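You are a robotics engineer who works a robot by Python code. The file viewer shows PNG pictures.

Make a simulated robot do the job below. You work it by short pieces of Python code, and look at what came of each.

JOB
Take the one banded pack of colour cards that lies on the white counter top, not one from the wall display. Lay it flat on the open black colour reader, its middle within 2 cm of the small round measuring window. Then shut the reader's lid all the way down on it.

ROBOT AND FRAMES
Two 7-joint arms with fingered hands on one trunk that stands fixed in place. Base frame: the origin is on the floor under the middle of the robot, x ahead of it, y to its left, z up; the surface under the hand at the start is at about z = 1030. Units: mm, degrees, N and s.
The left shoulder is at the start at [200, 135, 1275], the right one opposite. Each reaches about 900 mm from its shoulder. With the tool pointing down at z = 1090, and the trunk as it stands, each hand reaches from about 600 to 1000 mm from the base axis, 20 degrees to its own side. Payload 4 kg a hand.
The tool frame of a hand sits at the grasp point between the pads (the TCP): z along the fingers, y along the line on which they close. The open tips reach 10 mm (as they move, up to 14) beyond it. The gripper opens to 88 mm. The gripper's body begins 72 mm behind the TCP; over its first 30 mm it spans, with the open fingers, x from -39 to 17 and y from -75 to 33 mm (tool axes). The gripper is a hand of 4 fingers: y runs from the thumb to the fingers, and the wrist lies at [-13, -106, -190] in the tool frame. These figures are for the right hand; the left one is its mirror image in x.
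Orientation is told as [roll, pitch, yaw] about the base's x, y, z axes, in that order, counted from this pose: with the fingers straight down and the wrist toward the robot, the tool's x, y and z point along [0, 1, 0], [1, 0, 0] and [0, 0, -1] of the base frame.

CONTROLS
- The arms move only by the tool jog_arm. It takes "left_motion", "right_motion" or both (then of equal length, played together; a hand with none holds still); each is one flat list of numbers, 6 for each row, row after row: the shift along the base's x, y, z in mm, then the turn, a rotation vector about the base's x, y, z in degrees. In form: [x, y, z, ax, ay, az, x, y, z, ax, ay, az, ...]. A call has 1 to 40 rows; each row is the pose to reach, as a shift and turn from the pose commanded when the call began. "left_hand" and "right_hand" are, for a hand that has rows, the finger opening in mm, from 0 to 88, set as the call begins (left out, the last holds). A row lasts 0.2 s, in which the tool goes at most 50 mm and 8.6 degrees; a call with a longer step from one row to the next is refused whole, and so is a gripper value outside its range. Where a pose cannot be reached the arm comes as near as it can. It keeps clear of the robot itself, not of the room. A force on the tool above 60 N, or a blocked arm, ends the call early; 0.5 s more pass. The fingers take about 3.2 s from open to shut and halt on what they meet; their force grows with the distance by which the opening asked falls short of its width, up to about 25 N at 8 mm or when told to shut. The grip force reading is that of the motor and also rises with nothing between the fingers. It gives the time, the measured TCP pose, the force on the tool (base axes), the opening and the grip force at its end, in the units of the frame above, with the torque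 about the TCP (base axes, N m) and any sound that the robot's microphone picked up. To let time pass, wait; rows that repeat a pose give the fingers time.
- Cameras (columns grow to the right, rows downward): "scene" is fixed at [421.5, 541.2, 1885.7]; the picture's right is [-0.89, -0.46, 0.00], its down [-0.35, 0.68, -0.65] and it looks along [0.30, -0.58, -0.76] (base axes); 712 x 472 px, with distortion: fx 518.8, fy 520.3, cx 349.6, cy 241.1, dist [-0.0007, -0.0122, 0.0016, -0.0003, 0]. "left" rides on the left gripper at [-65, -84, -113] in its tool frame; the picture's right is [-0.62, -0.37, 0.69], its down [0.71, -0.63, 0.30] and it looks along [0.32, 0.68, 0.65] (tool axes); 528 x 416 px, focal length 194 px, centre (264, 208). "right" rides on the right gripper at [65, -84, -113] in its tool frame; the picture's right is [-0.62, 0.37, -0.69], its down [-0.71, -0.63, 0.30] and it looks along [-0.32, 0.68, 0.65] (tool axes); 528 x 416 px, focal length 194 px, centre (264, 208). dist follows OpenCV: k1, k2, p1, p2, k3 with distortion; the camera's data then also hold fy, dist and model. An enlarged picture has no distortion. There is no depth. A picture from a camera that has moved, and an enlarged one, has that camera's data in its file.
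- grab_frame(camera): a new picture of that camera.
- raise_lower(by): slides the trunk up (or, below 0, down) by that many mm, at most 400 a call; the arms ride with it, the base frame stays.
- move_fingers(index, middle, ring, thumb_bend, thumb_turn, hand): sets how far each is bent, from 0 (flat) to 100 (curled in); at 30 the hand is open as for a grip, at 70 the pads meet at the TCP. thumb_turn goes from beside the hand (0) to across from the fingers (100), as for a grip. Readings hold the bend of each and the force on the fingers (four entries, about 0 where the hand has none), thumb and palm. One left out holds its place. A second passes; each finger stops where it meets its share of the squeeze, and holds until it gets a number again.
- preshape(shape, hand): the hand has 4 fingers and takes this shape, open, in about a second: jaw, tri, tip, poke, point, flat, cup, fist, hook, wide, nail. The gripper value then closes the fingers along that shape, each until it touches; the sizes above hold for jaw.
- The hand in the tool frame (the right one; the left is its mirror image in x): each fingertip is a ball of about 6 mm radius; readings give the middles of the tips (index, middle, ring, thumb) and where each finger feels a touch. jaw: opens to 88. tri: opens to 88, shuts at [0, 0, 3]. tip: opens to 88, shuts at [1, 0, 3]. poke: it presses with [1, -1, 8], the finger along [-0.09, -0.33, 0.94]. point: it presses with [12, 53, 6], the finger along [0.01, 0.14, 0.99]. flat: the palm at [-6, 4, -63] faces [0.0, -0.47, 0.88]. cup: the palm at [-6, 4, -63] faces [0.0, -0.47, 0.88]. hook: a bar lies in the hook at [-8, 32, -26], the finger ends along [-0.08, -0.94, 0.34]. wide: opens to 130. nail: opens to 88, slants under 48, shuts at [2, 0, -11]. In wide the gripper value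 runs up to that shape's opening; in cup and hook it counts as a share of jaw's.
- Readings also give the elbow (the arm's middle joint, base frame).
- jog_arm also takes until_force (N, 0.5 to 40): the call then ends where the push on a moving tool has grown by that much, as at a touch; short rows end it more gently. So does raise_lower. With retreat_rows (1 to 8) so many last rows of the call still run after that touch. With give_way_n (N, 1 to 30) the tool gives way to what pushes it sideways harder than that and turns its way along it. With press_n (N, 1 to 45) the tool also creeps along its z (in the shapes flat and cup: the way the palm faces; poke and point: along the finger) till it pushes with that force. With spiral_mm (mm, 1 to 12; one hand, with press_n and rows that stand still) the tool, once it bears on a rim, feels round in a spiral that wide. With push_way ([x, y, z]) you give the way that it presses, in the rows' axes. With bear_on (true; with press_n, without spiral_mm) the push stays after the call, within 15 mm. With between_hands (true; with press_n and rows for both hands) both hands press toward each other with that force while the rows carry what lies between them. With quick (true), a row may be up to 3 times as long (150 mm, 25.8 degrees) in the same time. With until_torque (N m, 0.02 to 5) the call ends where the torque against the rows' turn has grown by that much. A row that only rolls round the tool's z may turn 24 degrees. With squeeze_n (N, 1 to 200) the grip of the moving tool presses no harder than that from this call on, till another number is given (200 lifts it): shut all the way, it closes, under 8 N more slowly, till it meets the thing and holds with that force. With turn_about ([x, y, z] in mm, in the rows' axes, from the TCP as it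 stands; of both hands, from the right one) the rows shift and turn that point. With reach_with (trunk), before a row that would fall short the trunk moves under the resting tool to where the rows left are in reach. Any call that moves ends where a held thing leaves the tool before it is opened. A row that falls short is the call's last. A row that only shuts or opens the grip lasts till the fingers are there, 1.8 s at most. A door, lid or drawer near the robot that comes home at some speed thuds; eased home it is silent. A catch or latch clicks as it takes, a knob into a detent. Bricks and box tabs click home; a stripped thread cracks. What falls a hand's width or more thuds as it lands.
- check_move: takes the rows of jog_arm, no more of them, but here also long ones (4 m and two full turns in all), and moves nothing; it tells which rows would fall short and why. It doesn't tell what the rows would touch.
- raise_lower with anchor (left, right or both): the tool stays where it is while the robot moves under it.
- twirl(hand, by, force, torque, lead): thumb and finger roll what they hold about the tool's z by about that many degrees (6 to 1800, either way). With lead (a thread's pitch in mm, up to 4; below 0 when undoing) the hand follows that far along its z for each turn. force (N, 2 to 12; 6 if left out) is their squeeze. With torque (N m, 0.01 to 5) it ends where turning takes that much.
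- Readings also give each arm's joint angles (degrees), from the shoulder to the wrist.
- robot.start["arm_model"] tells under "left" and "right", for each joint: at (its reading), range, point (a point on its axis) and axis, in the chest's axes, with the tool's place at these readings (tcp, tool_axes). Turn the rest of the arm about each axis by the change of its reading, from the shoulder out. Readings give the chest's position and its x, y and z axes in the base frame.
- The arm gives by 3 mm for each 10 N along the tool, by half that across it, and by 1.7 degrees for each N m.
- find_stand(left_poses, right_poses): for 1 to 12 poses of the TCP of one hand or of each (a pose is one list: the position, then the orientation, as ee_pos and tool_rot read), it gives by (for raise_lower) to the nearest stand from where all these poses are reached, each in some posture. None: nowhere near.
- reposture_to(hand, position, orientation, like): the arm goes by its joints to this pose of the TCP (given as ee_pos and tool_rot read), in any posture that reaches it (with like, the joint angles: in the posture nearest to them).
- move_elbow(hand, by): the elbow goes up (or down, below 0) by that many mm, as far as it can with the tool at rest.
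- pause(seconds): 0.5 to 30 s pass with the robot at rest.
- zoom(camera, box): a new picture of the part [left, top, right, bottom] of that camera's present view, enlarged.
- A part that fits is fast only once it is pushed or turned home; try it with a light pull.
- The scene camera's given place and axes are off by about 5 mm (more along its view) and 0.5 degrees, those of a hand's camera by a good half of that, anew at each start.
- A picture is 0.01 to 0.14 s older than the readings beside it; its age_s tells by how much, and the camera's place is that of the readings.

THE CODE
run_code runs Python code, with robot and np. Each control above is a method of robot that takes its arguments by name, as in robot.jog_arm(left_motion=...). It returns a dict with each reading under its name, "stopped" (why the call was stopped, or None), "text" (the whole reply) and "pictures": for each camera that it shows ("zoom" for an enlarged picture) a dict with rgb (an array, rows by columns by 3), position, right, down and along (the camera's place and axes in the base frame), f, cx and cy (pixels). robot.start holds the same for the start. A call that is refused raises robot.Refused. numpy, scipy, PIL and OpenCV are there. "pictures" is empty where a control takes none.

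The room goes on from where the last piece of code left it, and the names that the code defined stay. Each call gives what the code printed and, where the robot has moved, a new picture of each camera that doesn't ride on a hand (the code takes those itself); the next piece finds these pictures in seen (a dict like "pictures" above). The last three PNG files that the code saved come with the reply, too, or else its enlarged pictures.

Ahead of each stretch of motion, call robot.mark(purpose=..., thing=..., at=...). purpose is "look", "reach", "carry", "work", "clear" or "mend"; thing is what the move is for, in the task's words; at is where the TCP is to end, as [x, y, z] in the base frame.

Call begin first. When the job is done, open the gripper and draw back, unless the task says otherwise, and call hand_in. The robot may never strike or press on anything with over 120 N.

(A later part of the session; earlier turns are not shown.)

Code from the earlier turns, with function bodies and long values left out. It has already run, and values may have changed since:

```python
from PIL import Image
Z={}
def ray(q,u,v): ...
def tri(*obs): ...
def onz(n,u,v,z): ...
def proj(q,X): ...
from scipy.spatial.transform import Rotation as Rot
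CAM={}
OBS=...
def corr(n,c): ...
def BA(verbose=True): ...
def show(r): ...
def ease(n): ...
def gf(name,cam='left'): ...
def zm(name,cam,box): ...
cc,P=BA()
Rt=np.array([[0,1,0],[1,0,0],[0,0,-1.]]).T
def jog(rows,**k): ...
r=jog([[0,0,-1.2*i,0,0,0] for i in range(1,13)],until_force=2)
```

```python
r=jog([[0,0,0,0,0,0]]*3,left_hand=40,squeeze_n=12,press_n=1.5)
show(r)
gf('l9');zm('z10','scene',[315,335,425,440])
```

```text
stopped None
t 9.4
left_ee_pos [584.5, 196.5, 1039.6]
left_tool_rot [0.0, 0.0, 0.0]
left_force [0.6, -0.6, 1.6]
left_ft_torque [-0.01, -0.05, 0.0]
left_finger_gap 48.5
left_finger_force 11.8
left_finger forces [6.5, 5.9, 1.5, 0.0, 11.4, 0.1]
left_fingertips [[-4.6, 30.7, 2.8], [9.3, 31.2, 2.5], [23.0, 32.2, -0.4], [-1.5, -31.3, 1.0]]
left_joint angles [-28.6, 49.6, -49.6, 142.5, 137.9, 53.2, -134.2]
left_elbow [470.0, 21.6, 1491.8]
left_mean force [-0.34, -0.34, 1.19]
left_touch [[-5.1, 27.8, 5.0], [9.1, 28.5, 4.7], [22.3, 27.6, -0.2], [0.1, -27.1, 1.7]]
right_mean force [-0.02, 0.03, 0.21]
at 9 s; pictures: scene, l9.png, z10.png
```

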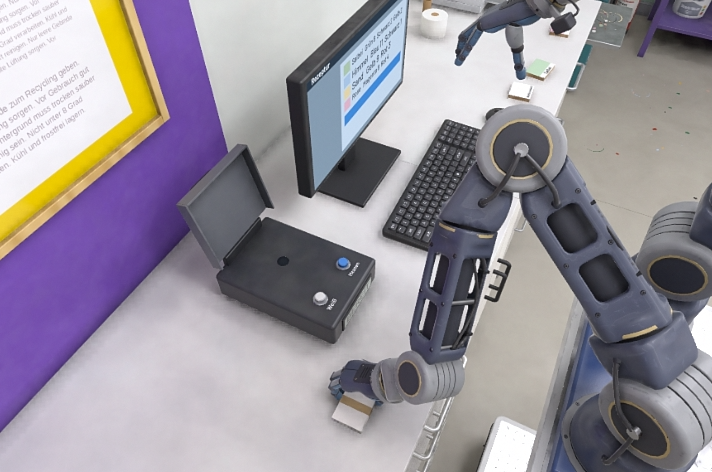

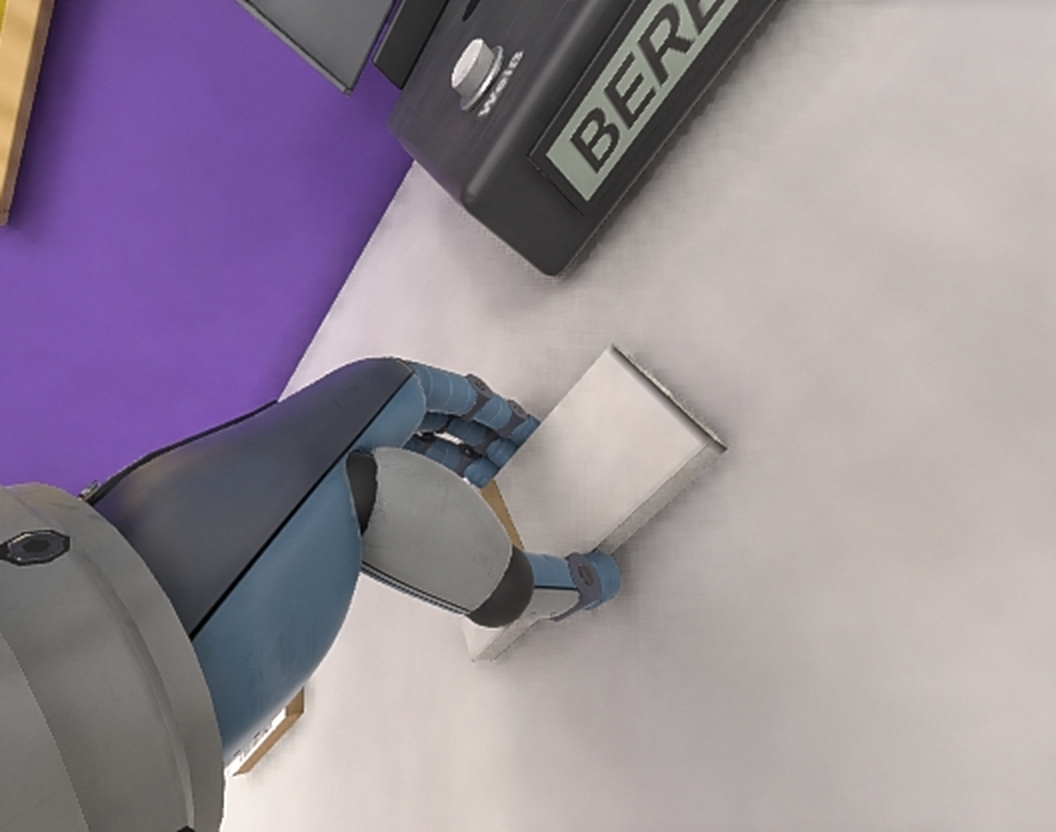

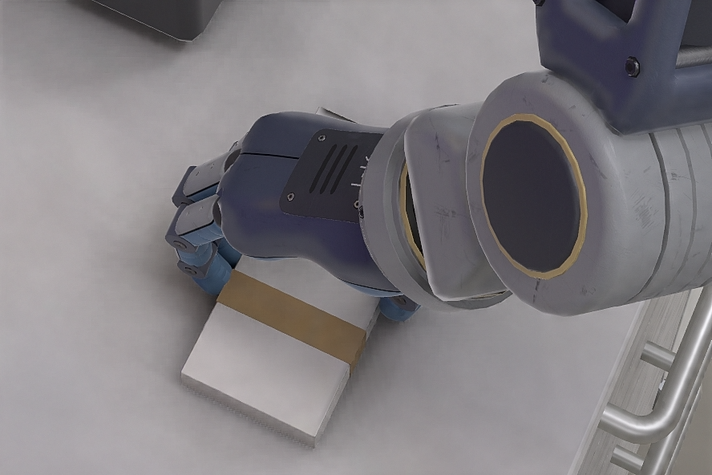

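```python
def onzc(n,u,v,z):
    o,d=ray(corr(n,cc),u,v);return (o+d*(z-o[2])/d[2]).round(1)
print(onzc('z10',181,374,1042.3),onzc('z10',314,437,1042.3),onzc('z10',320,107,1042.3))
print(onzc('z9',168,367,1042.3),onzc('z9',300,432,1042.3),onzc('z9',310,104,1042.3))
print(onzc('l9',306.5,172,1042.3),onzc('l8',304.5,169.5,1042.3))
def bez(P_,n):
    P_=np.array(P_,float);t=np.linspace(0,1,400)[:,None]
    from math import comb
    m=len(P_)-1
    C=sum(comb(m,i)*(1-t)**(m-i)*t**i*P_[i] for i in range(m+1))
    L=np.r_[0,np.cumsum(np.linalg.norm(np.diff(C[:,:3],axis=0),axis=1))]
    s=ease(n)*L[-1]
    return np.array([np.interp(s,L,C[:,k]) for k in range(C.shape[1])]).T
p0=np.array(r['left_ee_pos'])
path=bez([p0,p0+[0,0,110],p0+[0,0,170],[790,70,1175],[828,48,1140]],16)
print(path.round(0))
rows=[list(p-p0)+[0,0,0] for p in path]
print(robot.check_move(left_motion=[float(x) for row in rows for x in row])['text'])
robot.mark(purpose='carry',thing='banded pack of colour cards',at=[829,48,1108])
r=jog(rows)
show(r)
gf('l10');zm('z11','scene',[200,170,400,340])
```

```text
[ 605.6  259.1 1042.3] [ 551.8  257.5 1042.3] [ 608.2  138.9 1042.3]
[ 611.1  259.  1042.3] [ 557.1  258.2 1042.3] [ 612.3  139.5 1042.3]
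[ 608.5  140.5 1042.3] [ 612.1  140.8 1042.3]
[[ 585.  196. 1044.]
 [ 585.  196. 1056.]
 [ 585.  196. 1075.]
 [ 587.  195. 1100.]
 [ 594.  190. 1127.]
 [ 612.  180. 1152.]
 [ 638.  163. 1167.]
 [ 668.  145. 1174.]
 [ 699.  126. 1175.]
 [ 729.  108. 1173.]
 [ 756.   91. 1168.]
 [ 780.   77. 1162.]
 [ 801.   64. 1155.]
 [ 816.   55. 1148.]
 [ 825.   50. 1143.]
 [ 828.   48. 1140.]]
every row is in reach
left fingertips at the last pose, as now bent (base frame): [[859.0, 44.0, 1137.0], [859.0, 58.0, 1137.0], [860.0, 72.0, 1140.0], [797.0, 48.0, 1138.0]]
stopped None
t 13.1
left_ee_pos [828.5, 46.1, 1138.7]
left_tool_rot [0.0, 0.1, 0.0]
left_force [-0.6, 0.0, -1.2]
left_ft_torque [-0.01, 0.01, -0.05]
left_finger_gap 48.8
left_finger_force 12.1
left_finger forces [5.9, 3.8, 1.6, 0.0, 11.4, 0.1]
left_fingertips [[-4.6, 30.7, 2.8], [9.3, 31.2, 2.5], [23.0, 32.2, -0.4], [0.0, -30.0, 3.2]]
left_joint angles [-37.1, 50.4, -45.4, 91.2, 73.2, 24.8, -47.2]
left_elbow [450.1, -20.4, 1484.1]
left_touch [[-5.1, 28.7, 2.4], [8.5, 27.2, 3.5], [22.5, 26.6, 0.4], [0.4, -26.8, 3.2]]
at 13 s; pictures: scene, l10.png, z11.png
```

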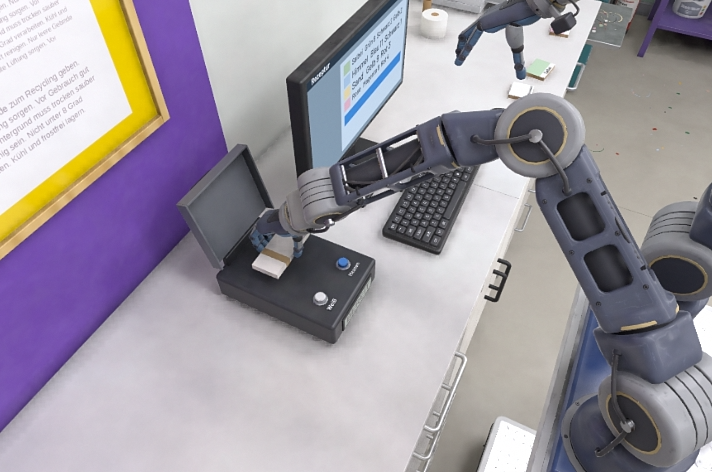

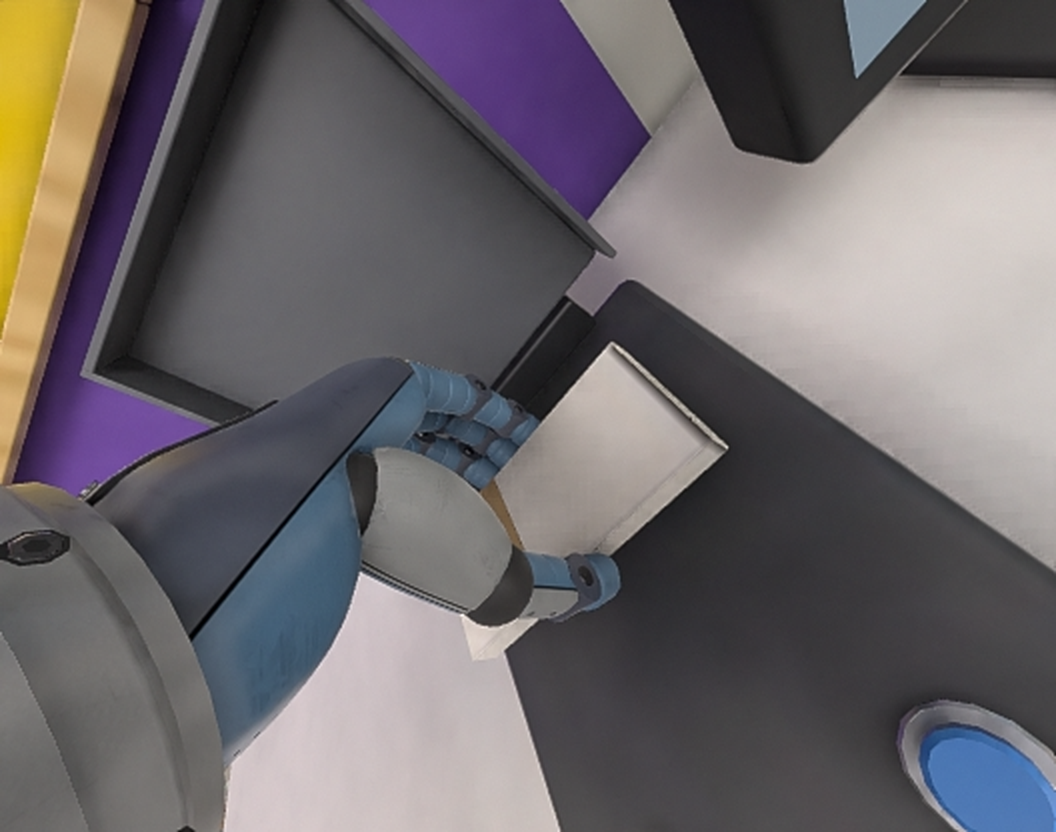

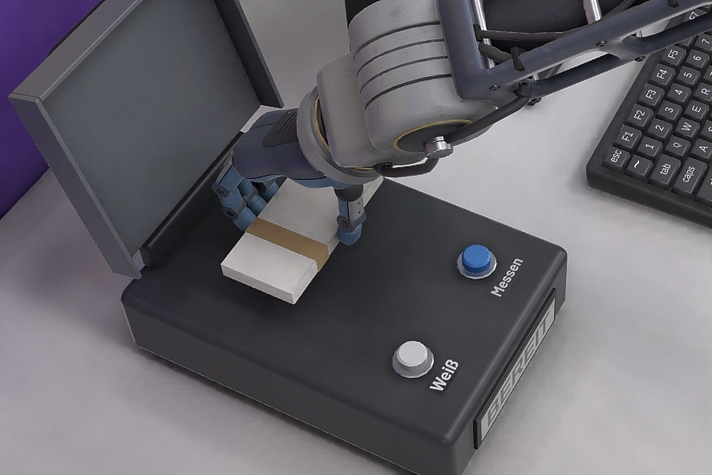

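```python
zt=1141.5
a=onzc('z11',222,264,zt);b=onzc('z11',293,295,zt)
c=onzc('l10',306,171,zt);d=onzc('l10',359.5,220,zt)
print(a,b,c,d,(a+b+c+d)/4,P['win'])
for k in ('lbr','ltl','blue','win'):print(k,2*proj(corr('l10',cc),P[k]))
zm('l11','left',[230,85,350,200])
zm('l12','left',[20,120,150,225])
```

```text
[ 849.5  108.7 1141.5] [ 794.6  108.9 1141.5] [ 853.    -9.9 1141.5] [ 796.4  -10.9 1141.5] [ 823.375   49.2   1141.5  ] [ 825.01078154   48.80456096 1098.33001616]
lbr [618.76398373 251.95742637]
ltl [ 81.57893548 375.95956655]
blue [991.74906569 785.04477837]
win [606.54214469 513.90238739]
at 13 s; pictures: l11.png, l12.png
```

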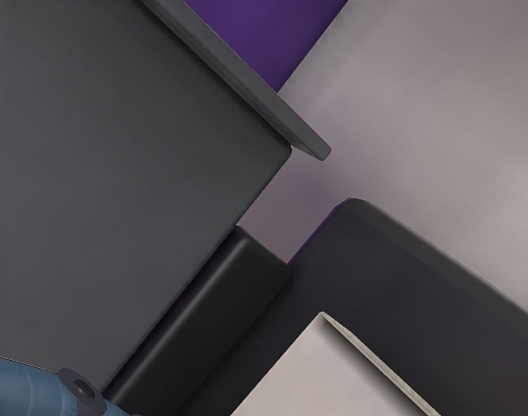

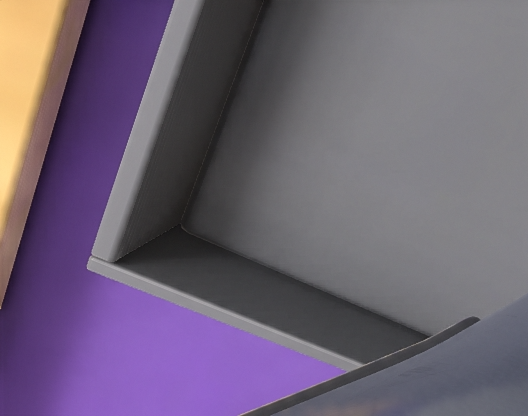

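```python
r=jog([[2*s,-1.2*s,-26*s,0,0,0] for s in ease(4)])
show(r)
r=jog([[0,0,-1.2*i,0,0,0] for i in range(1,14)],until_force=2.5)
show(r)
gf('l13');zm('z12','scene',[200,170,400,340])
```

```text
stopped None
t 14.1
left_ee_pos [831.8, 47.7, 1112.8]
left_tool_rot [0.0, 0.1, 0.0]
left_force [0.3, 0.5, 0.1]
left_ft_torque [-0.03, -0.01, 0.02]
left_finger_gap 48.7
left_finger_force 11.6
left_finger forces [5.8, 3.8, 1.6, 0.0, 11.4, 0.0]
left_fingertips [[-4.6, 30.7, 2.8], [9.3, 31.2, 2.5], [23.0, 32.2, -0.4], [0.0, -30.0, 3.2]]
left_joint angles [-35.3, 52.7, -42.8, 90.9, 78.2, 22.8, -51.9]
left_elbow [461.1, -22.9, 1471.3]
left_touch [[-4.8, 27.9, 3.1], [9.0, 27.3, 3.2], [22.6, 26.4, -0.1], [0.0, -27.5, 2.8]]
stopped stopped in row 8 (left hand): the force on the tool changed by as much as was asked; the commanded pose now lies on the row's line, as far along as the tool got
t 16.2
left_ee_pos [831.9, 47.0, 1108.6]
left_tool_rot [0.0, 0.1, 0.0]
left_force [0.2, 0.4, 0.9]
left_ft_torque [-0.03, -0.04, 0.02]
left_finger_gap 48.7
left_finger_force 12.2
left_finger forces [6.5, 4.5, 1.6, 0.1, 11.5, 0.1]
left_fingertips [[-4.6, 30.7, 2.8], [9.3, 31.2, 2.5], [23.0, 32.2, -0.4], [0.0, -30.0, 3.2]]
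left_joint angles [-34.8, 52.8, -41.7, 91.1, 79.2, 21.8, -53.2]
left_elbow [462.9, -19.4, 1471.1]
left_touch [[-5.0, 28.0, 4.4], [8.2, 27.5, 3.9], [22.5, 26.6, -0.1], [0.1, -28.5, 2.7]]
at 16 s; pictures: scene, l13.png, z12.png
```

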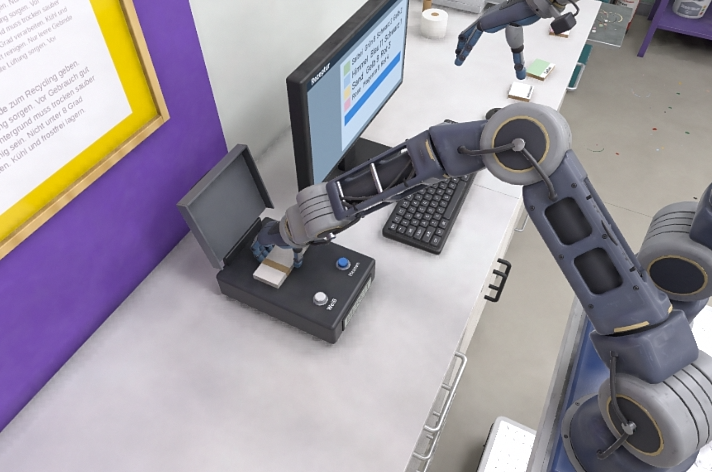

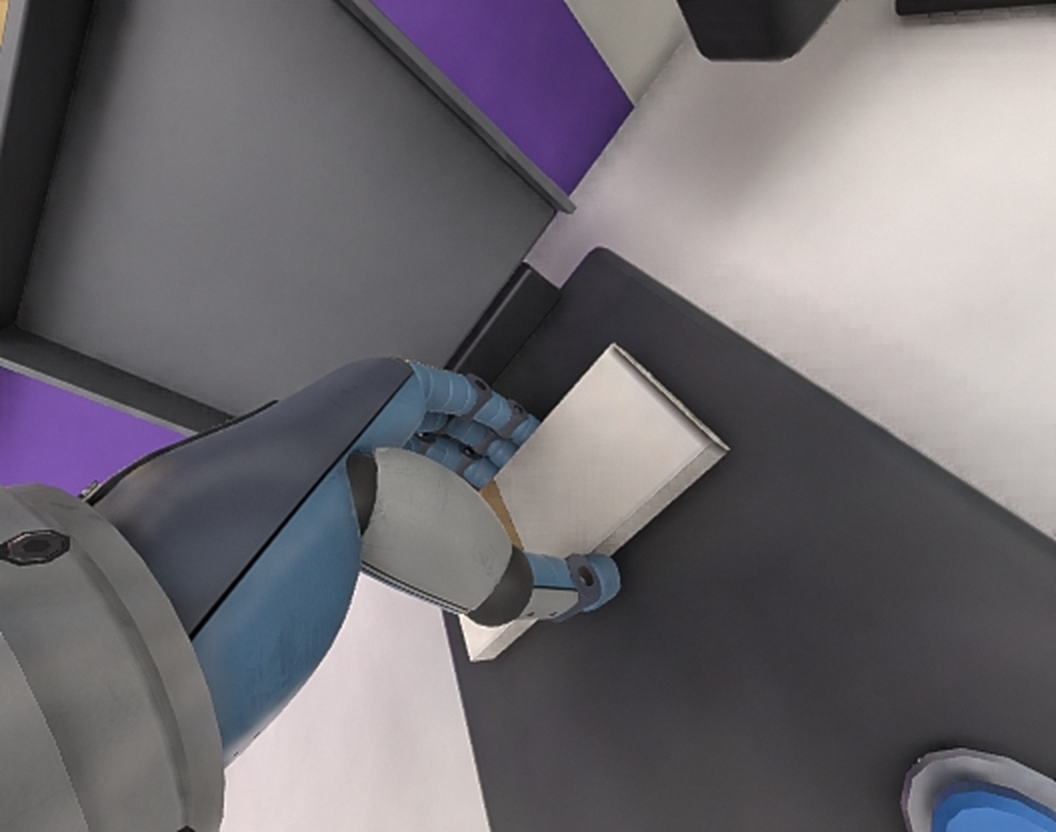

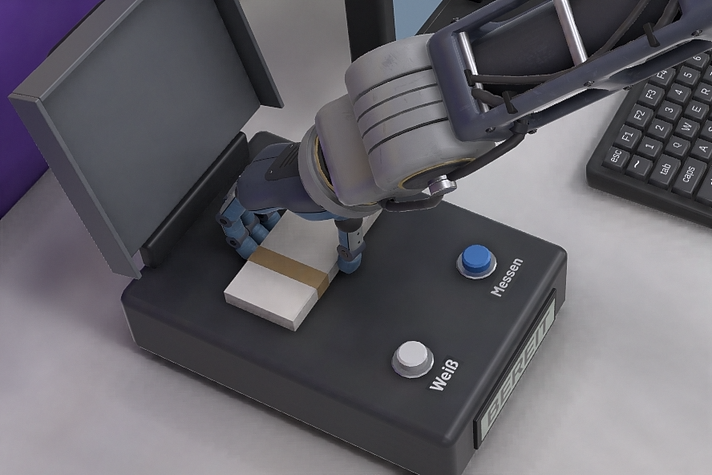

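```python
p0=np.array(r['left_ee_pos'])
path=bez([[*p0,0],[832,47,1220,0],[832,47,1320,6],[850,48,1335,10],[900,49,1335,10],[955,49,1308,10]],14)
print(path.round(0))
rows=[list(p[:3]-p0)+[0,-p[3],0] for p in path]
ck=robot.check_move(left_motion=[float(x) for row in rows for x in row])['text'];print(ck)
robot.mark(purpose='clear',thing='banded pack of colour cards',at=[832,47,1109])
r=jog([[0,0,0,0,0,0]],left_hand=70)
show(r)
if 'every row is in reach' in ck and r['left_finger_gap']>64:
    robot.mark(purpose='reach',thing="reader's lid",at=[955,49,1265])
    r=jog(rows)
    show(r)
gf('l14');zm('z13','scene',[150,100,350,300])
```

```text
[[8.320e+02 4.700e+01 1.113e+03 0.000e+00]
 [8.320e+02 4.700e+01 1.126e+03 0.000e+00]
 [8.320e+02 4.700e+01 1.145e+03 0.000e+00]
 [8.320e+02 4.700e+01 1.170e+03 1.000e+00]
 [8.330e+02 4.700e+01 1.199e+03 1.000e+00]
 [8.350e+02 4.700e+01 1.231e+03 3.000e+00]
 [8.390e+02 4.700e+01 1.264e+03 4.000e+00]
 [8.480e+02 4.800e+01 1.296e+03 6.000e+00]
 [8.680e+02 4.800e+01 1.320e+03 8.000e+00]
 [8.960e+02 4.900e+01 1.325e+03 1.000e+01]
 [9.210e+02 4.900e+01 1.321e+03 1.000e+01]
 [9.390e+02 4.900e+01 1.315e+03 1.000e+01]
 [9.510e+02 4.900e+01 1.310e+03 1.000e+01]
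 [9.550e+02 4.900e+01 1.308e+03 1.000e+01]]
every row is in reach
left fingertips at the last pose, as now bent (base frame): [[985.0, 45.0, 1309.0], [985.0, 59.0, 1309.0], [985.0, 73.0, 1312.0], [924.0, 50.0, 1298.0]]
stopped None
t 17.5
left_ee_pos [831.9, 47.1, 1108.6]
left_tool_rot [0.0, 0.1, 0.0]
left_force [0.1, 0.1, 0.5]
left_ft_torque [-0.01, -0.01, 0.02]
left_finger_gap 73.2
left_finger_force 0.0
left_finger forces [0.0, 0.4, 0.0, 0.0, 0.1, 0.1]
left_fingertips [[-5.5, 40.4, 3.1], [9.6, 45.9, 2.7], [22.2, 40.9, 0.1], [0.3, -42.3, 3.0]]
left_joint angles [-34.8, 52.8, -41.7, 91.1, 79.1, 21.8, -53.2]
left_elbow [462.9, -19.4, 1471.1]
left_mean force [-0.28, -0.09, 0.31]
left_touch [None, [6.0, 47.6, 9.9], None, None]
right_mean force [0.25, 0.13, -0.25]
stopped None
t 20.6
left_ee_pos [954.6, 50.5, 1306.6]
left_tool_rot [0.1, -9.8, 0.1]
left_force [-0.6, 0.3, -0.2]
left_ft_torque [-0.02, 0.03, -0.02]
left_finger_gap 70.7
left_finger_force 0.0
left_finger forces [0.0, 0.0, 0.0, 0.0, 0.0, 0.1]
left_fingertips [[-5.5, 40.4, 3.1], [8.5, 41.6, 3.2], [22.2, 40.9, 0.1], [0.3, -42.3, 3.0]]
left_joint angles [-26.7, 58.8, -58.8, 47.6, 59.5, 45.7, -17.4]
left_elbow [498.7, 19.8, 1442.7]
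at 21 s; pictures: scene, l14.png, z13.png
```

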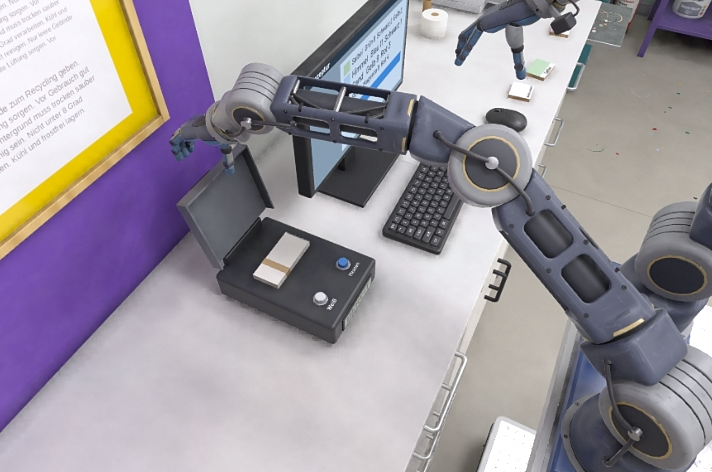

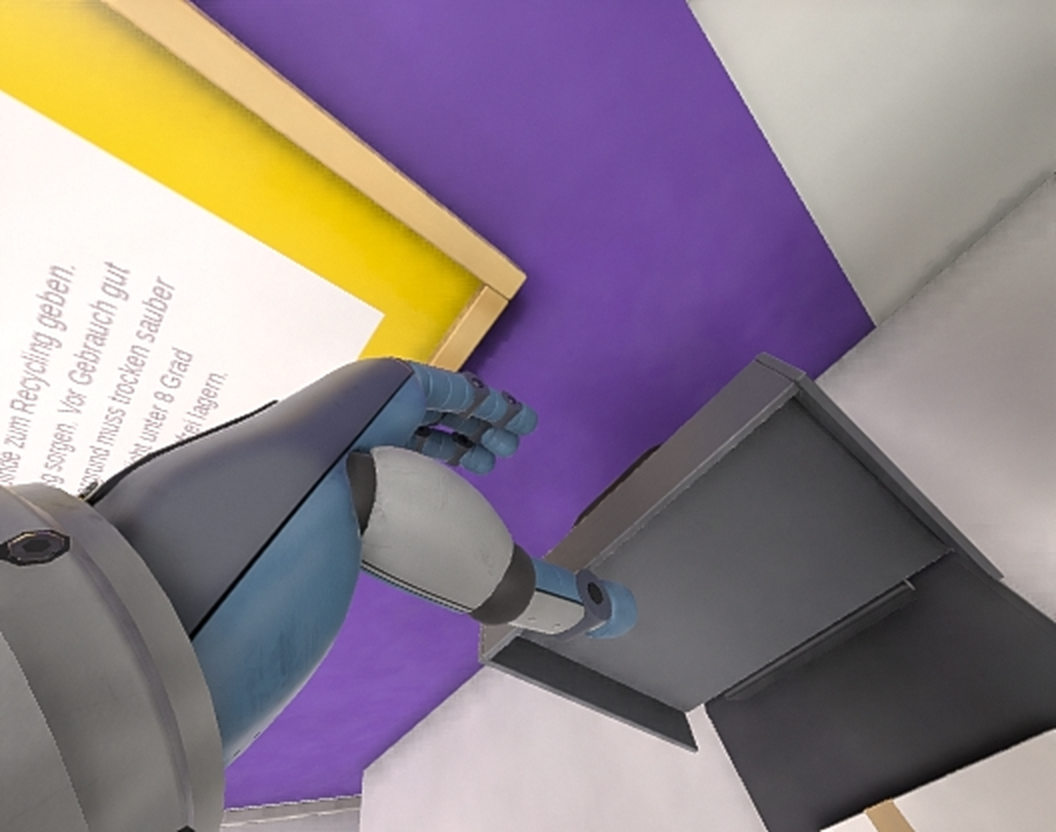

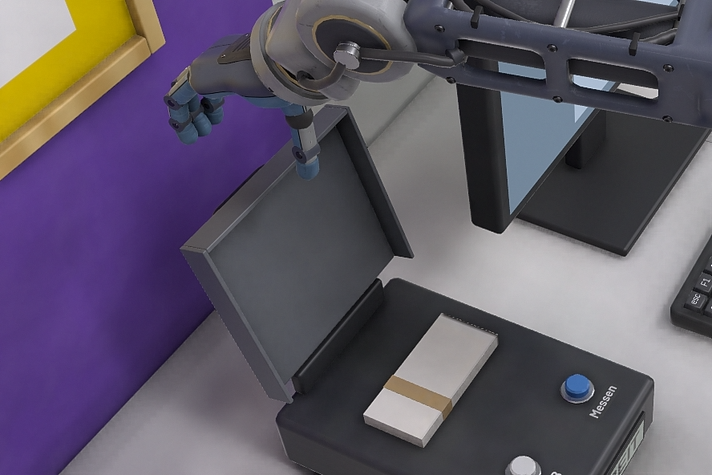

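```python
cs=[onzc('z13',u,v,1110) for u,v in ((443,313),(498,335),(421,440),(363,414))]
print(cs,np.mean(cs,0),P['win'])
zm('l15','left',[275,170,415,275])
zm('l16','left',[335,255,515,385])
zm('l17','left',[280,212,345,268])
```

```text
[array([ 853.1,  -10.5, 1110. ]), array([ 799.3,  -10.6, 1110. ]), array([ 798.6,  109.7, 1110. ]), array([ 853. ,  109.3, 1110. ])] [ 826.      49.475 1110.   ] [ 825.01078154   48.80456096 1098.33001616]
at 21 s; pictures: l15.png, l16.png, l17.png
```

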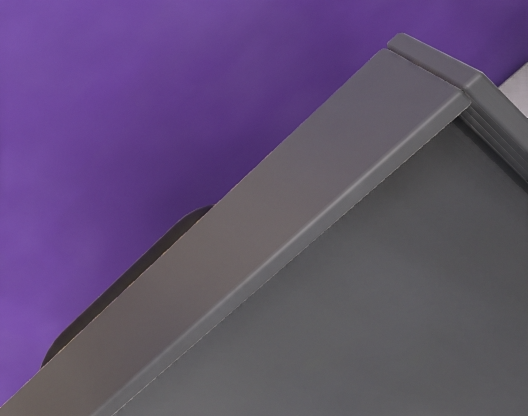

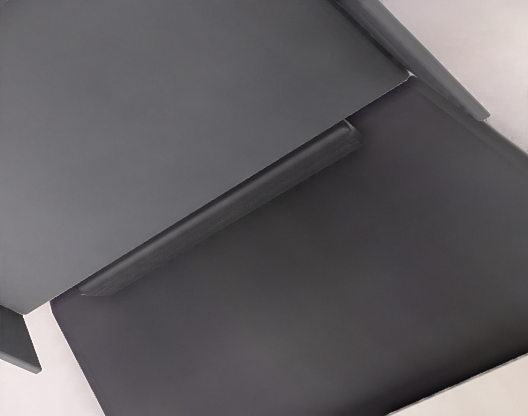

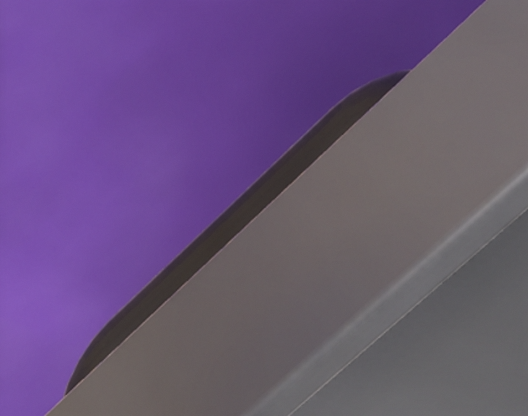

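```python
OBS['ltr'].append(('l15',479,73));OBS['ltl']+= [('l12',89,267),('l14',241.5,330)]
OBS['lbr']+=[('l11',329,156),('l16',488,118)];OBS['lbl'].append(('l16',38,373))
OBS['ltrb']=[('z5',491,37),('l15',399,33),('r1',421,249)]
OBS['hbR']=[('l11',289,264),('l16',363,143),('z4',445,303)]
OBS['htR']=[('l11',240,226),('z4',441,270)]
OBS['plR']=[('l11',291,149),('l16',410,74),('z4',461,237)]
OBS['plL']=[('l16',26,314),('z6',287,182),('l7',57,241)]
OBS['pltL']=[('l12',182,227),('r1',235,29)]
cc,P=BA()
def lineyx(n,u,v):
    o,d=ray(corr(n,cc),u,v)
    return [ (o+d*(x-o[0])/d[0]).round(1) for x in (960,970,980)]
for a in (('z5',215,297),('z5',312,206),('z5',200,322),('z5',333,191),('l17',108,325),('l17',345,97),('l17',66,394),('l17',410,70)):print(a,lineyx(*a))
def Rtool(r):
    return Rot.from_euler('xyz',r['left_tool_rot'],degrees=True).as_matrix()@Rt
for t in r['left_fingertips']:
    X=np.array(r['left_ee_pos'])+Rtool(r)@np.array(t);print(X.round(1),proj(corr('z13',cc),X).round(),(2*proj(corr('l14',cc),X)).round())
```

```text
cost 115.36844216337012 [-2.7   0.62 -3.88 -0.07 -0.19  0.06  0.89  0.46  2.92  0.03  0.2  -0.06
 -1.19  2.48  1.89 -0.28 -0.13 -0.09]
p0 [ 612.8  140.2 1038.9] [1.9 1.7 2.1]
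p1 [ 558.   139.9 1039. ] [1.9 1.7 2.1]
p2 [ 557.7  259.4 1039. ] [1.8 1.7 2.1]
p3 [ 612.4  259.3 1039. ] [1.9 1.7 2.1]
p1b [ 557.7  140.3 1028.4] [1.9 1.7 2.1]
b0 [ 612.5  215.6 1040.3] [1.9 1.7 2. ]
b1 [ 557.3  216.  1040.4] [1.8 1.7 2. ]
b2 [ 557.5  229.8 1040.4] [1.8 1.7 2. ]
b3 [ 612.4  229.7 1040.4] [1.8 1.7 2. ]
b1b [ 557.3  215.8 1028.3] [1.8 1.7 2. ]
b2b [ 557.3  229.7 1028.4] [1.9 1.7 2.1]
win [ 825.4   49.5 1095.5] [2.2 1.7 2. ]
blue [ 717.2    4.4 1105.4] [2.  1.7 2. ]
white [ 716.8   94.6 1105.5] [1.9 1.7 1.9]
ltl [ 936.4  138.  1276.2] [2.  1.7 1.9]
ltr [ 938.4  -38.6 1276. ] [2.1 1.7 1.9]
lbr [ 897.4  -37.2 1128.1] [2.  1.7 2.1]
lbl [ 897.8  138.6 1127.6] [2.  1.7 2.1]
ltrb [ 961.4  -38.7 1268.9] [2.2 1.7 2.1]
hbR [ 912.5   -8.3 1099.6] [2.1 1.8 2.4]
htR [ 914.9   -9.4 1122.7] [2.4 1.7 2.4]
plR [ 915.7  -33.7 1125.4] [2.  1.7 2.2]
plL [ 912.9  126.6 1128. ] [2.  1.8 2.1]
pltL [ 943.1  126.6 1266.1] [2.7 2.2 1.9]
('z5', 215, 297) [array([ 960. ,   93.8, 1274.1]), array([ 970. ,   85.4, 1262.6]), array([ 980. ,   77. , 1251.2])]
('z5', 312, 206) [array([ 960. ,   50.4, 1273. ]), array([ 970. ,   41.2, 1261.5]), array([ 980. ,   32. , 1250.1])]
('z5', 200, 322) [array([ 960. ,  101.5, 1271.1]), array([ 970. ,   93.2, 1259.6]), array([ 980. ,   84.9, 1248.1])]
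('z5', 333, 191) [array([ 960. ,   41.1, 1271.3]), array([ 970. ,   31.7, 1259.8]), array([ 980. ,   22.4, 1248.4])]
('l17', 108, 325) [array([ 960. ,   55.7, 1275.2]), array([ 970. ,   62.5, 1263.2]), array([ 980. ,   69.3, 1251.1])]
('l17', 345, 97) [array([ 960. ,   16.5, 1275.4]), array([ 970. ,   19.5, 1263.3]), array([ 980. ,   22.5, 1251.3])]
('l17', 66, 394) [array([ 960. ,   67.4, 1271.4]), array([ 970. ,   75.3, 1258.9]), array([ 980. ,   83.2, 1246.5])]
('l17', 410, 70) [array([ 960. ,   10. , 1271.2]), array([ 970. ,   12.3, 1258.7]), array([ 980. ,   14.7, 1246.3])]
[ 994.9   45.1 1310.4] [211. 112.] [519. 417.]
[ 996.1   59.1 1310.5] [197. 123.] [500. 436.]
[ 994.9   72.8 1313.5] [185. 131.] [478. 456.]
[ 913.4   50.7 1296.4] [301. 165.] [601. 596.]
at 21 s; pictures: none, as the robot has not moved
```

```python
H=np.array([923.,1122.]);AL=154.5
def lidpt(th,a,b):
    t=np.radians(th);return H+a*np.array([-np.cos(t),np.sin(t)])+b*np.array([np.sin(t),np.cos(t)])
def tz(ph):p=np.radians(ph);return np.array([np.sin(p),-np.cos(p)])
def ty(ph):p=np.radians(ph);return np.array([np.cos(p),np.sin(p)])
np.set_printoptions(suppress=True)
cur=np.array([955,49.5,1307.5,10.])
g=lidpt(105,AL,-11)+13*tz(10)
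path=bez([cur,[955,113,1310,10],[955,113,1305,10],[g[0],113,g[1],10]],9)
print(path.round(1))
def torows(path,cur): return [list(p[:3]-cur[:3])+[0,-(p[3]-cur[3]),0] for p in np.array(path)]
robot.mark(purpose='reach',thing="reader's lid",at=[float(g[0]),113,float(g[1])])
r=jog(torows(path,cur),left_hand=46);cur=path[-1].copy()
show(r)
gf('l18');zm('z14','scene',[160,120,290,240])
```

```text
[[ 955.    52.9 1307.6   10. ]
 [ 955.    62.  1307.9   10. ]
 [ 955.    75.2 1308.    10. ]
 [ 955.    90.8 1306.9   10. ]
 [ 954.9  105.9 1301.    10. ]
 [ 954.8  112.1 1287.    10. ]
 [ 954.7  112.9 1273.8   10. ]
 [ 954.6  113.  1264.7   10. ]
 [ 954.6  113.  1261.3   10. ]]
stopped None
t 22.7
left_ee_pos [955.2, 113.3, 1259.8]
left_tool_rot [0.1, -9.9, 0.0]
left_force [0.3, 0.9, -1.0]
left_ft_torque [-0.03, 0.01, 0.01]
left_finger_gap 46.5
left_finger_force 0.1
left_finger forces [0.1, 0.0, 0.0, 0.0, 0.0, 0.0]
left_fingertips [[-4.5, 29.0, 3.8], [8.4, 29.0, 3.5], [22.6, 29.1, 0.2], [0.3, -30.2, 2.7]]
left_joint angles [-22.4, 58.1, -53.1, 56.3, 66.1, 39.4, -31.8]
left_elbow [503.7, 40.0, 1445.3]
at 23 s; pictures: scene, l18.png, z14.png
```

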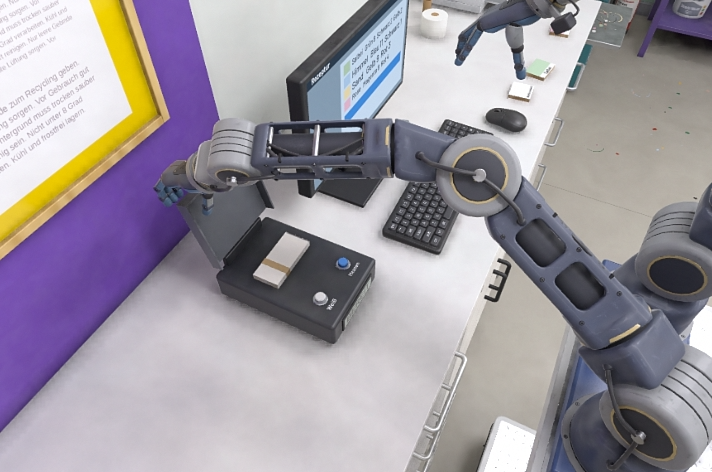

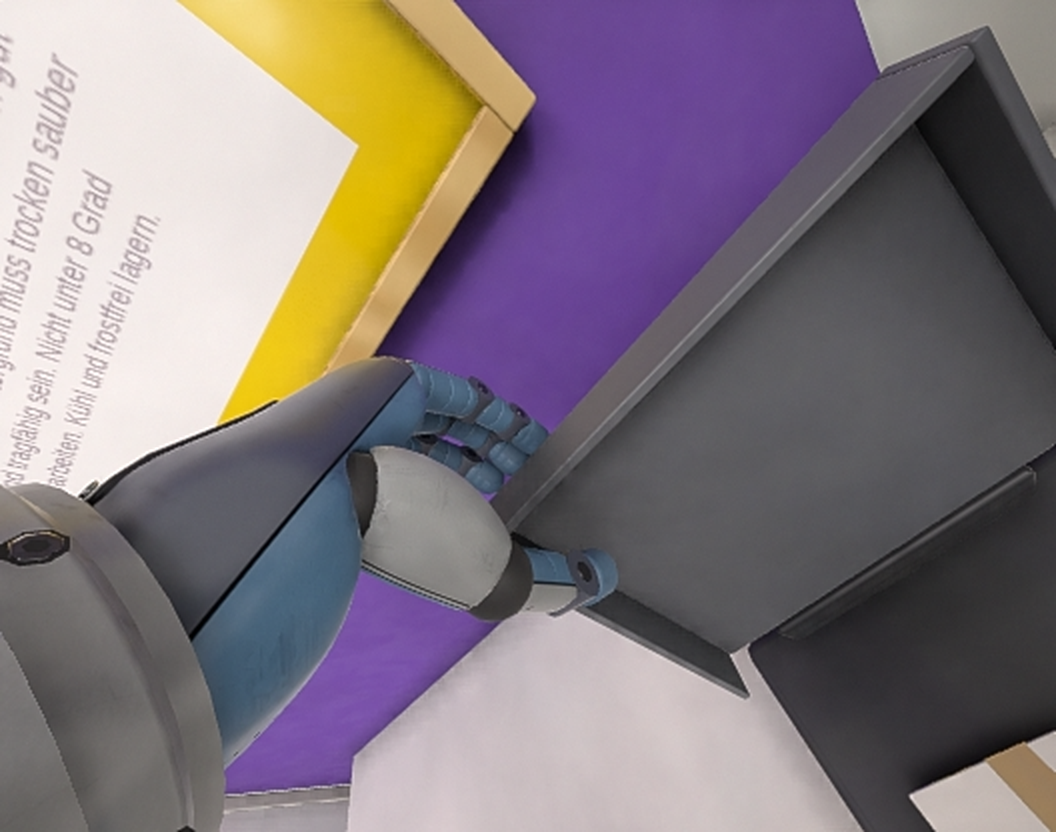

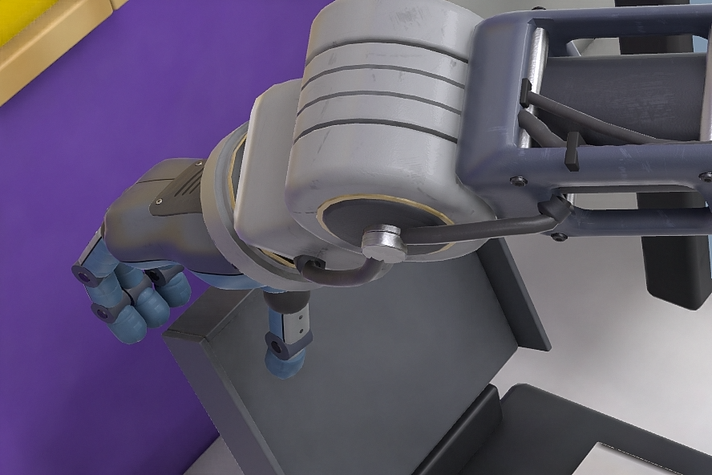

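```python
path=[]
for s in ease(15):
    th=105-60*s;ph=10+15*s;d=13-3*s
    g=lidpt(th,AL,-11)+d*tz(ph);path.append([g[0],113,g[1],ph])
path=np.array(path);print(path.round(1))
rows=torows(path,cur)
ck=robot.check_move(left_motion=[float(x) for row in rows for x in row])['text'];print(ck)
if 'every row is in reach' in ck:
    robot.mark(purpose='work',thing="reader's lid",at=[float(x) for x in path[-1][:3]])
    r=jog(rows,left_hand=35);cur=path[-1].copy()
    show(r)
gf('l19');zm('z15','scene',[190,150,380,330])
```

```text
[[ 952.6  113.  1261.7   10.2]
 [ 947.   113.  1262.7   10.7]
 [ 938.2  113.  1263.9   11.6]
 [ 926.8  113.  1264.7   12.6]
 [ 913.4  113.  1264.5   13.9]
 [ 898.7  113.  1262.9   15.3]
 [ 883.5  113.  1259.7   16.8]
 [ 868.4  113.  1254.8   18.2]
 [ 854.1  113.  1248.4   19.7]
 [ 841.4  113.  1241.1   21.1]
 [ 830.5  113.  1233.4   22.4]
 [ 821.8  113.  1226.1   23.4]
 [ 815.5  113.  1220.    24.3]
 [ 811.5  113.  1215.9   24.8]
 [ 810.2  113.  1214.4   25. ]]
every row is in reach
left fingertips at the last pose, as now bent (base frame): [[837.0, 108.0, 1222.0], [836.0, 122.0, 1223.0], [835.0, 136.0, 1226.0], [783.0, 113.0, 1198.0]]
stopped None
t 26.1
left_ee_pos [808.5, 113.8, 1214.4]
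left_tool_rot [-0.2, -24.8, 0.1]
left_force [0.7, 0.5, -0.2]
left_ft_torque [0.0, 0.03, -0.01]
left_finger_gap 35.8
left_finger_force 0.1
left_finger forces [0.0, 0.1, 0.1, 0.1, 0.0, 0.1]
left_fingertips [[-5.2, 23.6, 2.3], [8.9, 22.8, 3.0], [22.5, 24.1, 0.1], [-0.2, -23.8, 2.5]]
left_joint angles [-42.8, 42.4, -56.1, 113.5, 144.3, 34.1, -120.0]
left_elbow [411.4, -16.5, 1528.7]
at 26 s; pictures: scene, l19.png, z15.png
```

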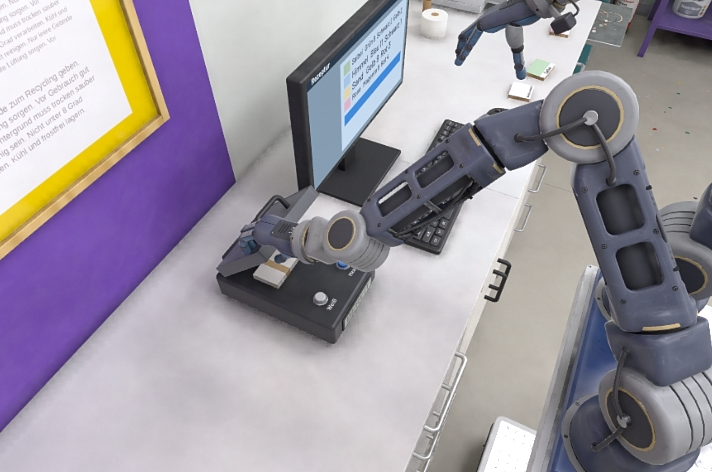

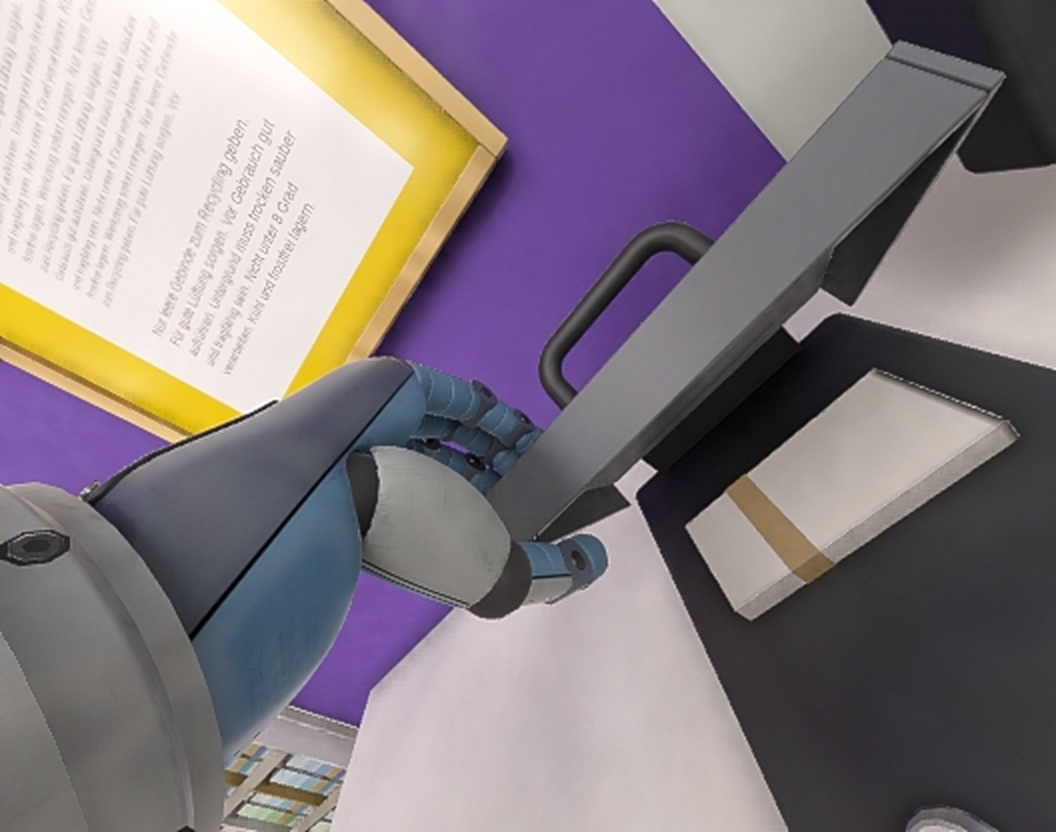

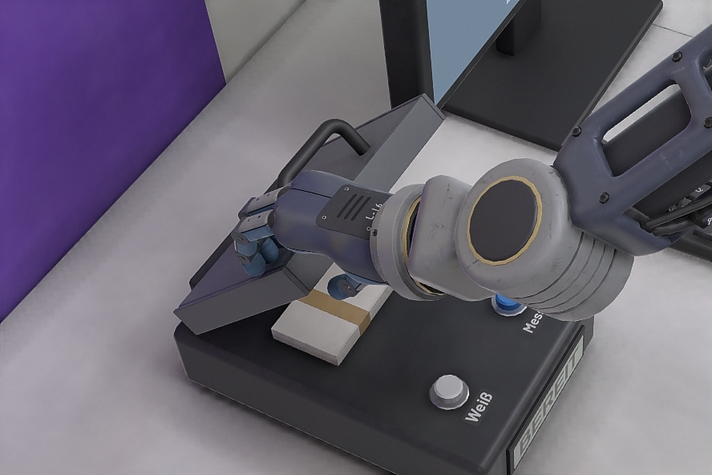

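```python
def ony(n,u,v,y):
    o,d=ray(corr(n,cc),u,v);return (o+d*(y-o[1])/d[1]).round(1)
print('rim R',ony('z15',445,116,-38.6),ony('l19',502.5,37.5,-38.6))
print('back R',ony('z15',425,94,-38.6),ony('l19',448,20,-38.6))
print('L rim top',ony('z15',311,294,138.4),'L back top',ony('z15',283,269,138.4),'L rim rear',ony('z15',197,335,138.4),'L back rear',ony('z15',174,312,138.4))
for t in r['left_fingertips']:
    X=np.array(r['left_ee_pos'])+Rtool(r)@np.array(t);print(X.round(1),proj(corr('z15',cc),X).round())
for th in (45,47,49):print(th,lidpt(th,AL,-23),lidpt(th,AL,1),lidpt(th,1,-23),lidpt(th,1,1))
zm('z16','scene',[210,215,310,295])
```

```text
rim R [ 789.4  -38.6 1216. ] [ 788.2  -38.6 1215. ]
back R [ 804.5  -38.6 1230.6] [ 804.6  -38.6 1231.9]
L rim top [ 785.   138.4 1218.1] L back top [ 803.4  138.4 1232.4] L rim rear [ 897.2  138.4 1106.2] L back rear [ 913.   138.4 1123.6]
[ 830.9  108.6 1222.2] [275. 232.]
[ 830.5  122.7 1221.2] [264. 248.]
[ 830.4  136.3 1224.3] [251. 260.]
[ 787.9  113.6 1202.1] [331. 281.]
45 [ 797.48854634 1214.98454173] [ 814.45910909 1231.95510447] [ 906.02943725 1106.44365081] [ 923.         1123.41421356]
47 [ 800.81011823 1219.30818462] [ 818.36260707 1235.67614526] [ 905.4968665  1107.04539142] [ 923.04935534 1123.41335206]
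49 [ 804.28055968 1223.51327248] [ 822.3935896  1239.25868917] [ 904.98562063 1107.66535191] [ 923.09865055 1123.41076861]
at 26 s; pictures: z16.png
```

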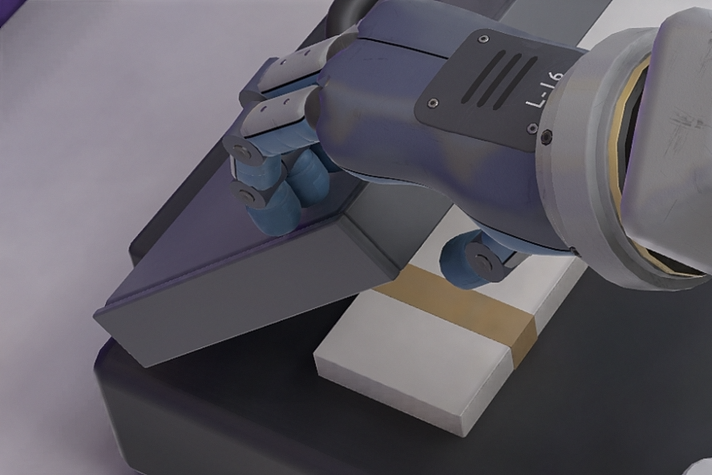

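```python
H=np.array([917.5,1117.5])
path=[]
for i,s in enumerate(ease(13)):
    th=45-42*s;ph=25*(1-s);yy=min(30,24+2.5*i)
    g=lidpt(th,135,12)-yy*ty(ph)-3*tz(ph);path.append([g[0],113-2*s,g[1],ph])
path=np.array(path);print(path.round(1))
rows=torows(path,cur)
ck=robot.check_move(left_motion=[float(x) for row in rows for x in row])['text'];print(ck)
if 'every row is in reach' in ck:
    robot.mark(purpose='work',thing="reader's lid",at=[752.5,111,1132])
    r=jog(rows,left_hand=48);cur=path[-1].copy()
    show(r)
    if r['stopped'] is None and r['left_force'][2]<3:
        r=jog([[0,0,-1.3*i,0,0,0] for i in range(1,12)],until_force=5)
        show(r);print(r['text'][-400:])
gf('l20');zm('z17','scene',[200,200,380,345])
```

```text
[[ 806.2  113.  1213.1   24.6]
 [ 800.3  112.9 1209.5   23.4]
 [ 792.6  112.7 1204.4   21.6]
 [ 785.3  112.5 1198.6   19.4]
 [ 778.6  112.3 1191.8   16.8]
 [ 772.1  112.1 1184.    13.9]
 [ 766.4  111.9 1175.5   11.1]
 [ 761.7  111.7 1166.8    8.2]
 [ 758.1  111.5 1158.4    5.6]
 [ 755.7  111.3 1151.     3.4]
 [ 754.3  111.1 1145.     1.6]
 [ 753.5  111.  1141.     0.4]
 [ 753.3  111.  1139.5    0. ]]
every row is in reach
left fingertips at the last pose, as now bent (base frame): [[775.0, 106.0, 1136.0], [775.0, 120.0, 1136.0], [776.0, 134.0, 1139.0], [728.0, 111.0, 1137.0]]
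stopped None
t 29.0
left_ee_pos [751.9, 111.0, 1138.8]
left_tool_rot [0.0, -0.1, 0.2]
left_force [-0.7, 0.3, 0.1]
left_ft_torque [0.02, 0.01, 0.01]
left_finger_gap 47.3
left_finger_force 0.0
left_finger forces [0.1, 0.0, 0.0, 0.0, 0.1, 0.0]
left_fingertips [[-4.9, 29.4, 3.0], [8.8, 30.3, 2.7], [23.6, 30.0, 0.3], [0.3, -31.0, 2.7]]
left_joint angles [-26.1, 35.8, -32.1, 111.0, 94.5, 14.9, -83.9]
left_elbow [422.1, 50.9, 1548.3]
stopped stopped in row 7 (left hand): the force on the tool changed by as much as was asked; the commanded pose now lies on the row's line, as far along as the tool got
t 31.0
left_ee_pos [752.1, 112.2, 1133.6]
left_tool_rot [-0.2, -0.5, 0.0]
left_force [-1.2, -0.4, 1.8]
left_ft_torque [0.03, 0.01, 0.0]
left_finger_gap 47.4
left_finger_force 0.0
left_finger forces [0.0, 1.8, 0.0, 0.0, 0.1, 0.1]
left_fingertips [[-4.9, 29.4, 3.0], [8.8, 30.3, 2.7], [23.6, 30.0, 0.3], [0.3, -31.0, 2.7]]
left_joint angles [-26.2, 36.5, -32.3, 111.4, 99.4, 15.3, -88.6]
left_elbow [423.3, 47.7, 1546.6]
left_touch [None, [8.2, 29.1, 9.9], None, None]
-139.4, 1632.7]
left joints allow a turn about the tool's z of: [200.0, -10.0]
trunk travel left (down, up): [-730.0, 40.0]
chest position: [201.3, -1.4, 1275.1]
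chest axes: [[1.0, 0.0, -0.0013], [0.0, 1.0, 0.0001], [0.0013, -0.0001, 1.0]]
stopped in row 7 (left hand): the force on the tool changed by as much as was asked; the commanded pose now lies on the row's line, as far along as the tool got
at 31 s; pictures: scene, l20.png, z17.png
```

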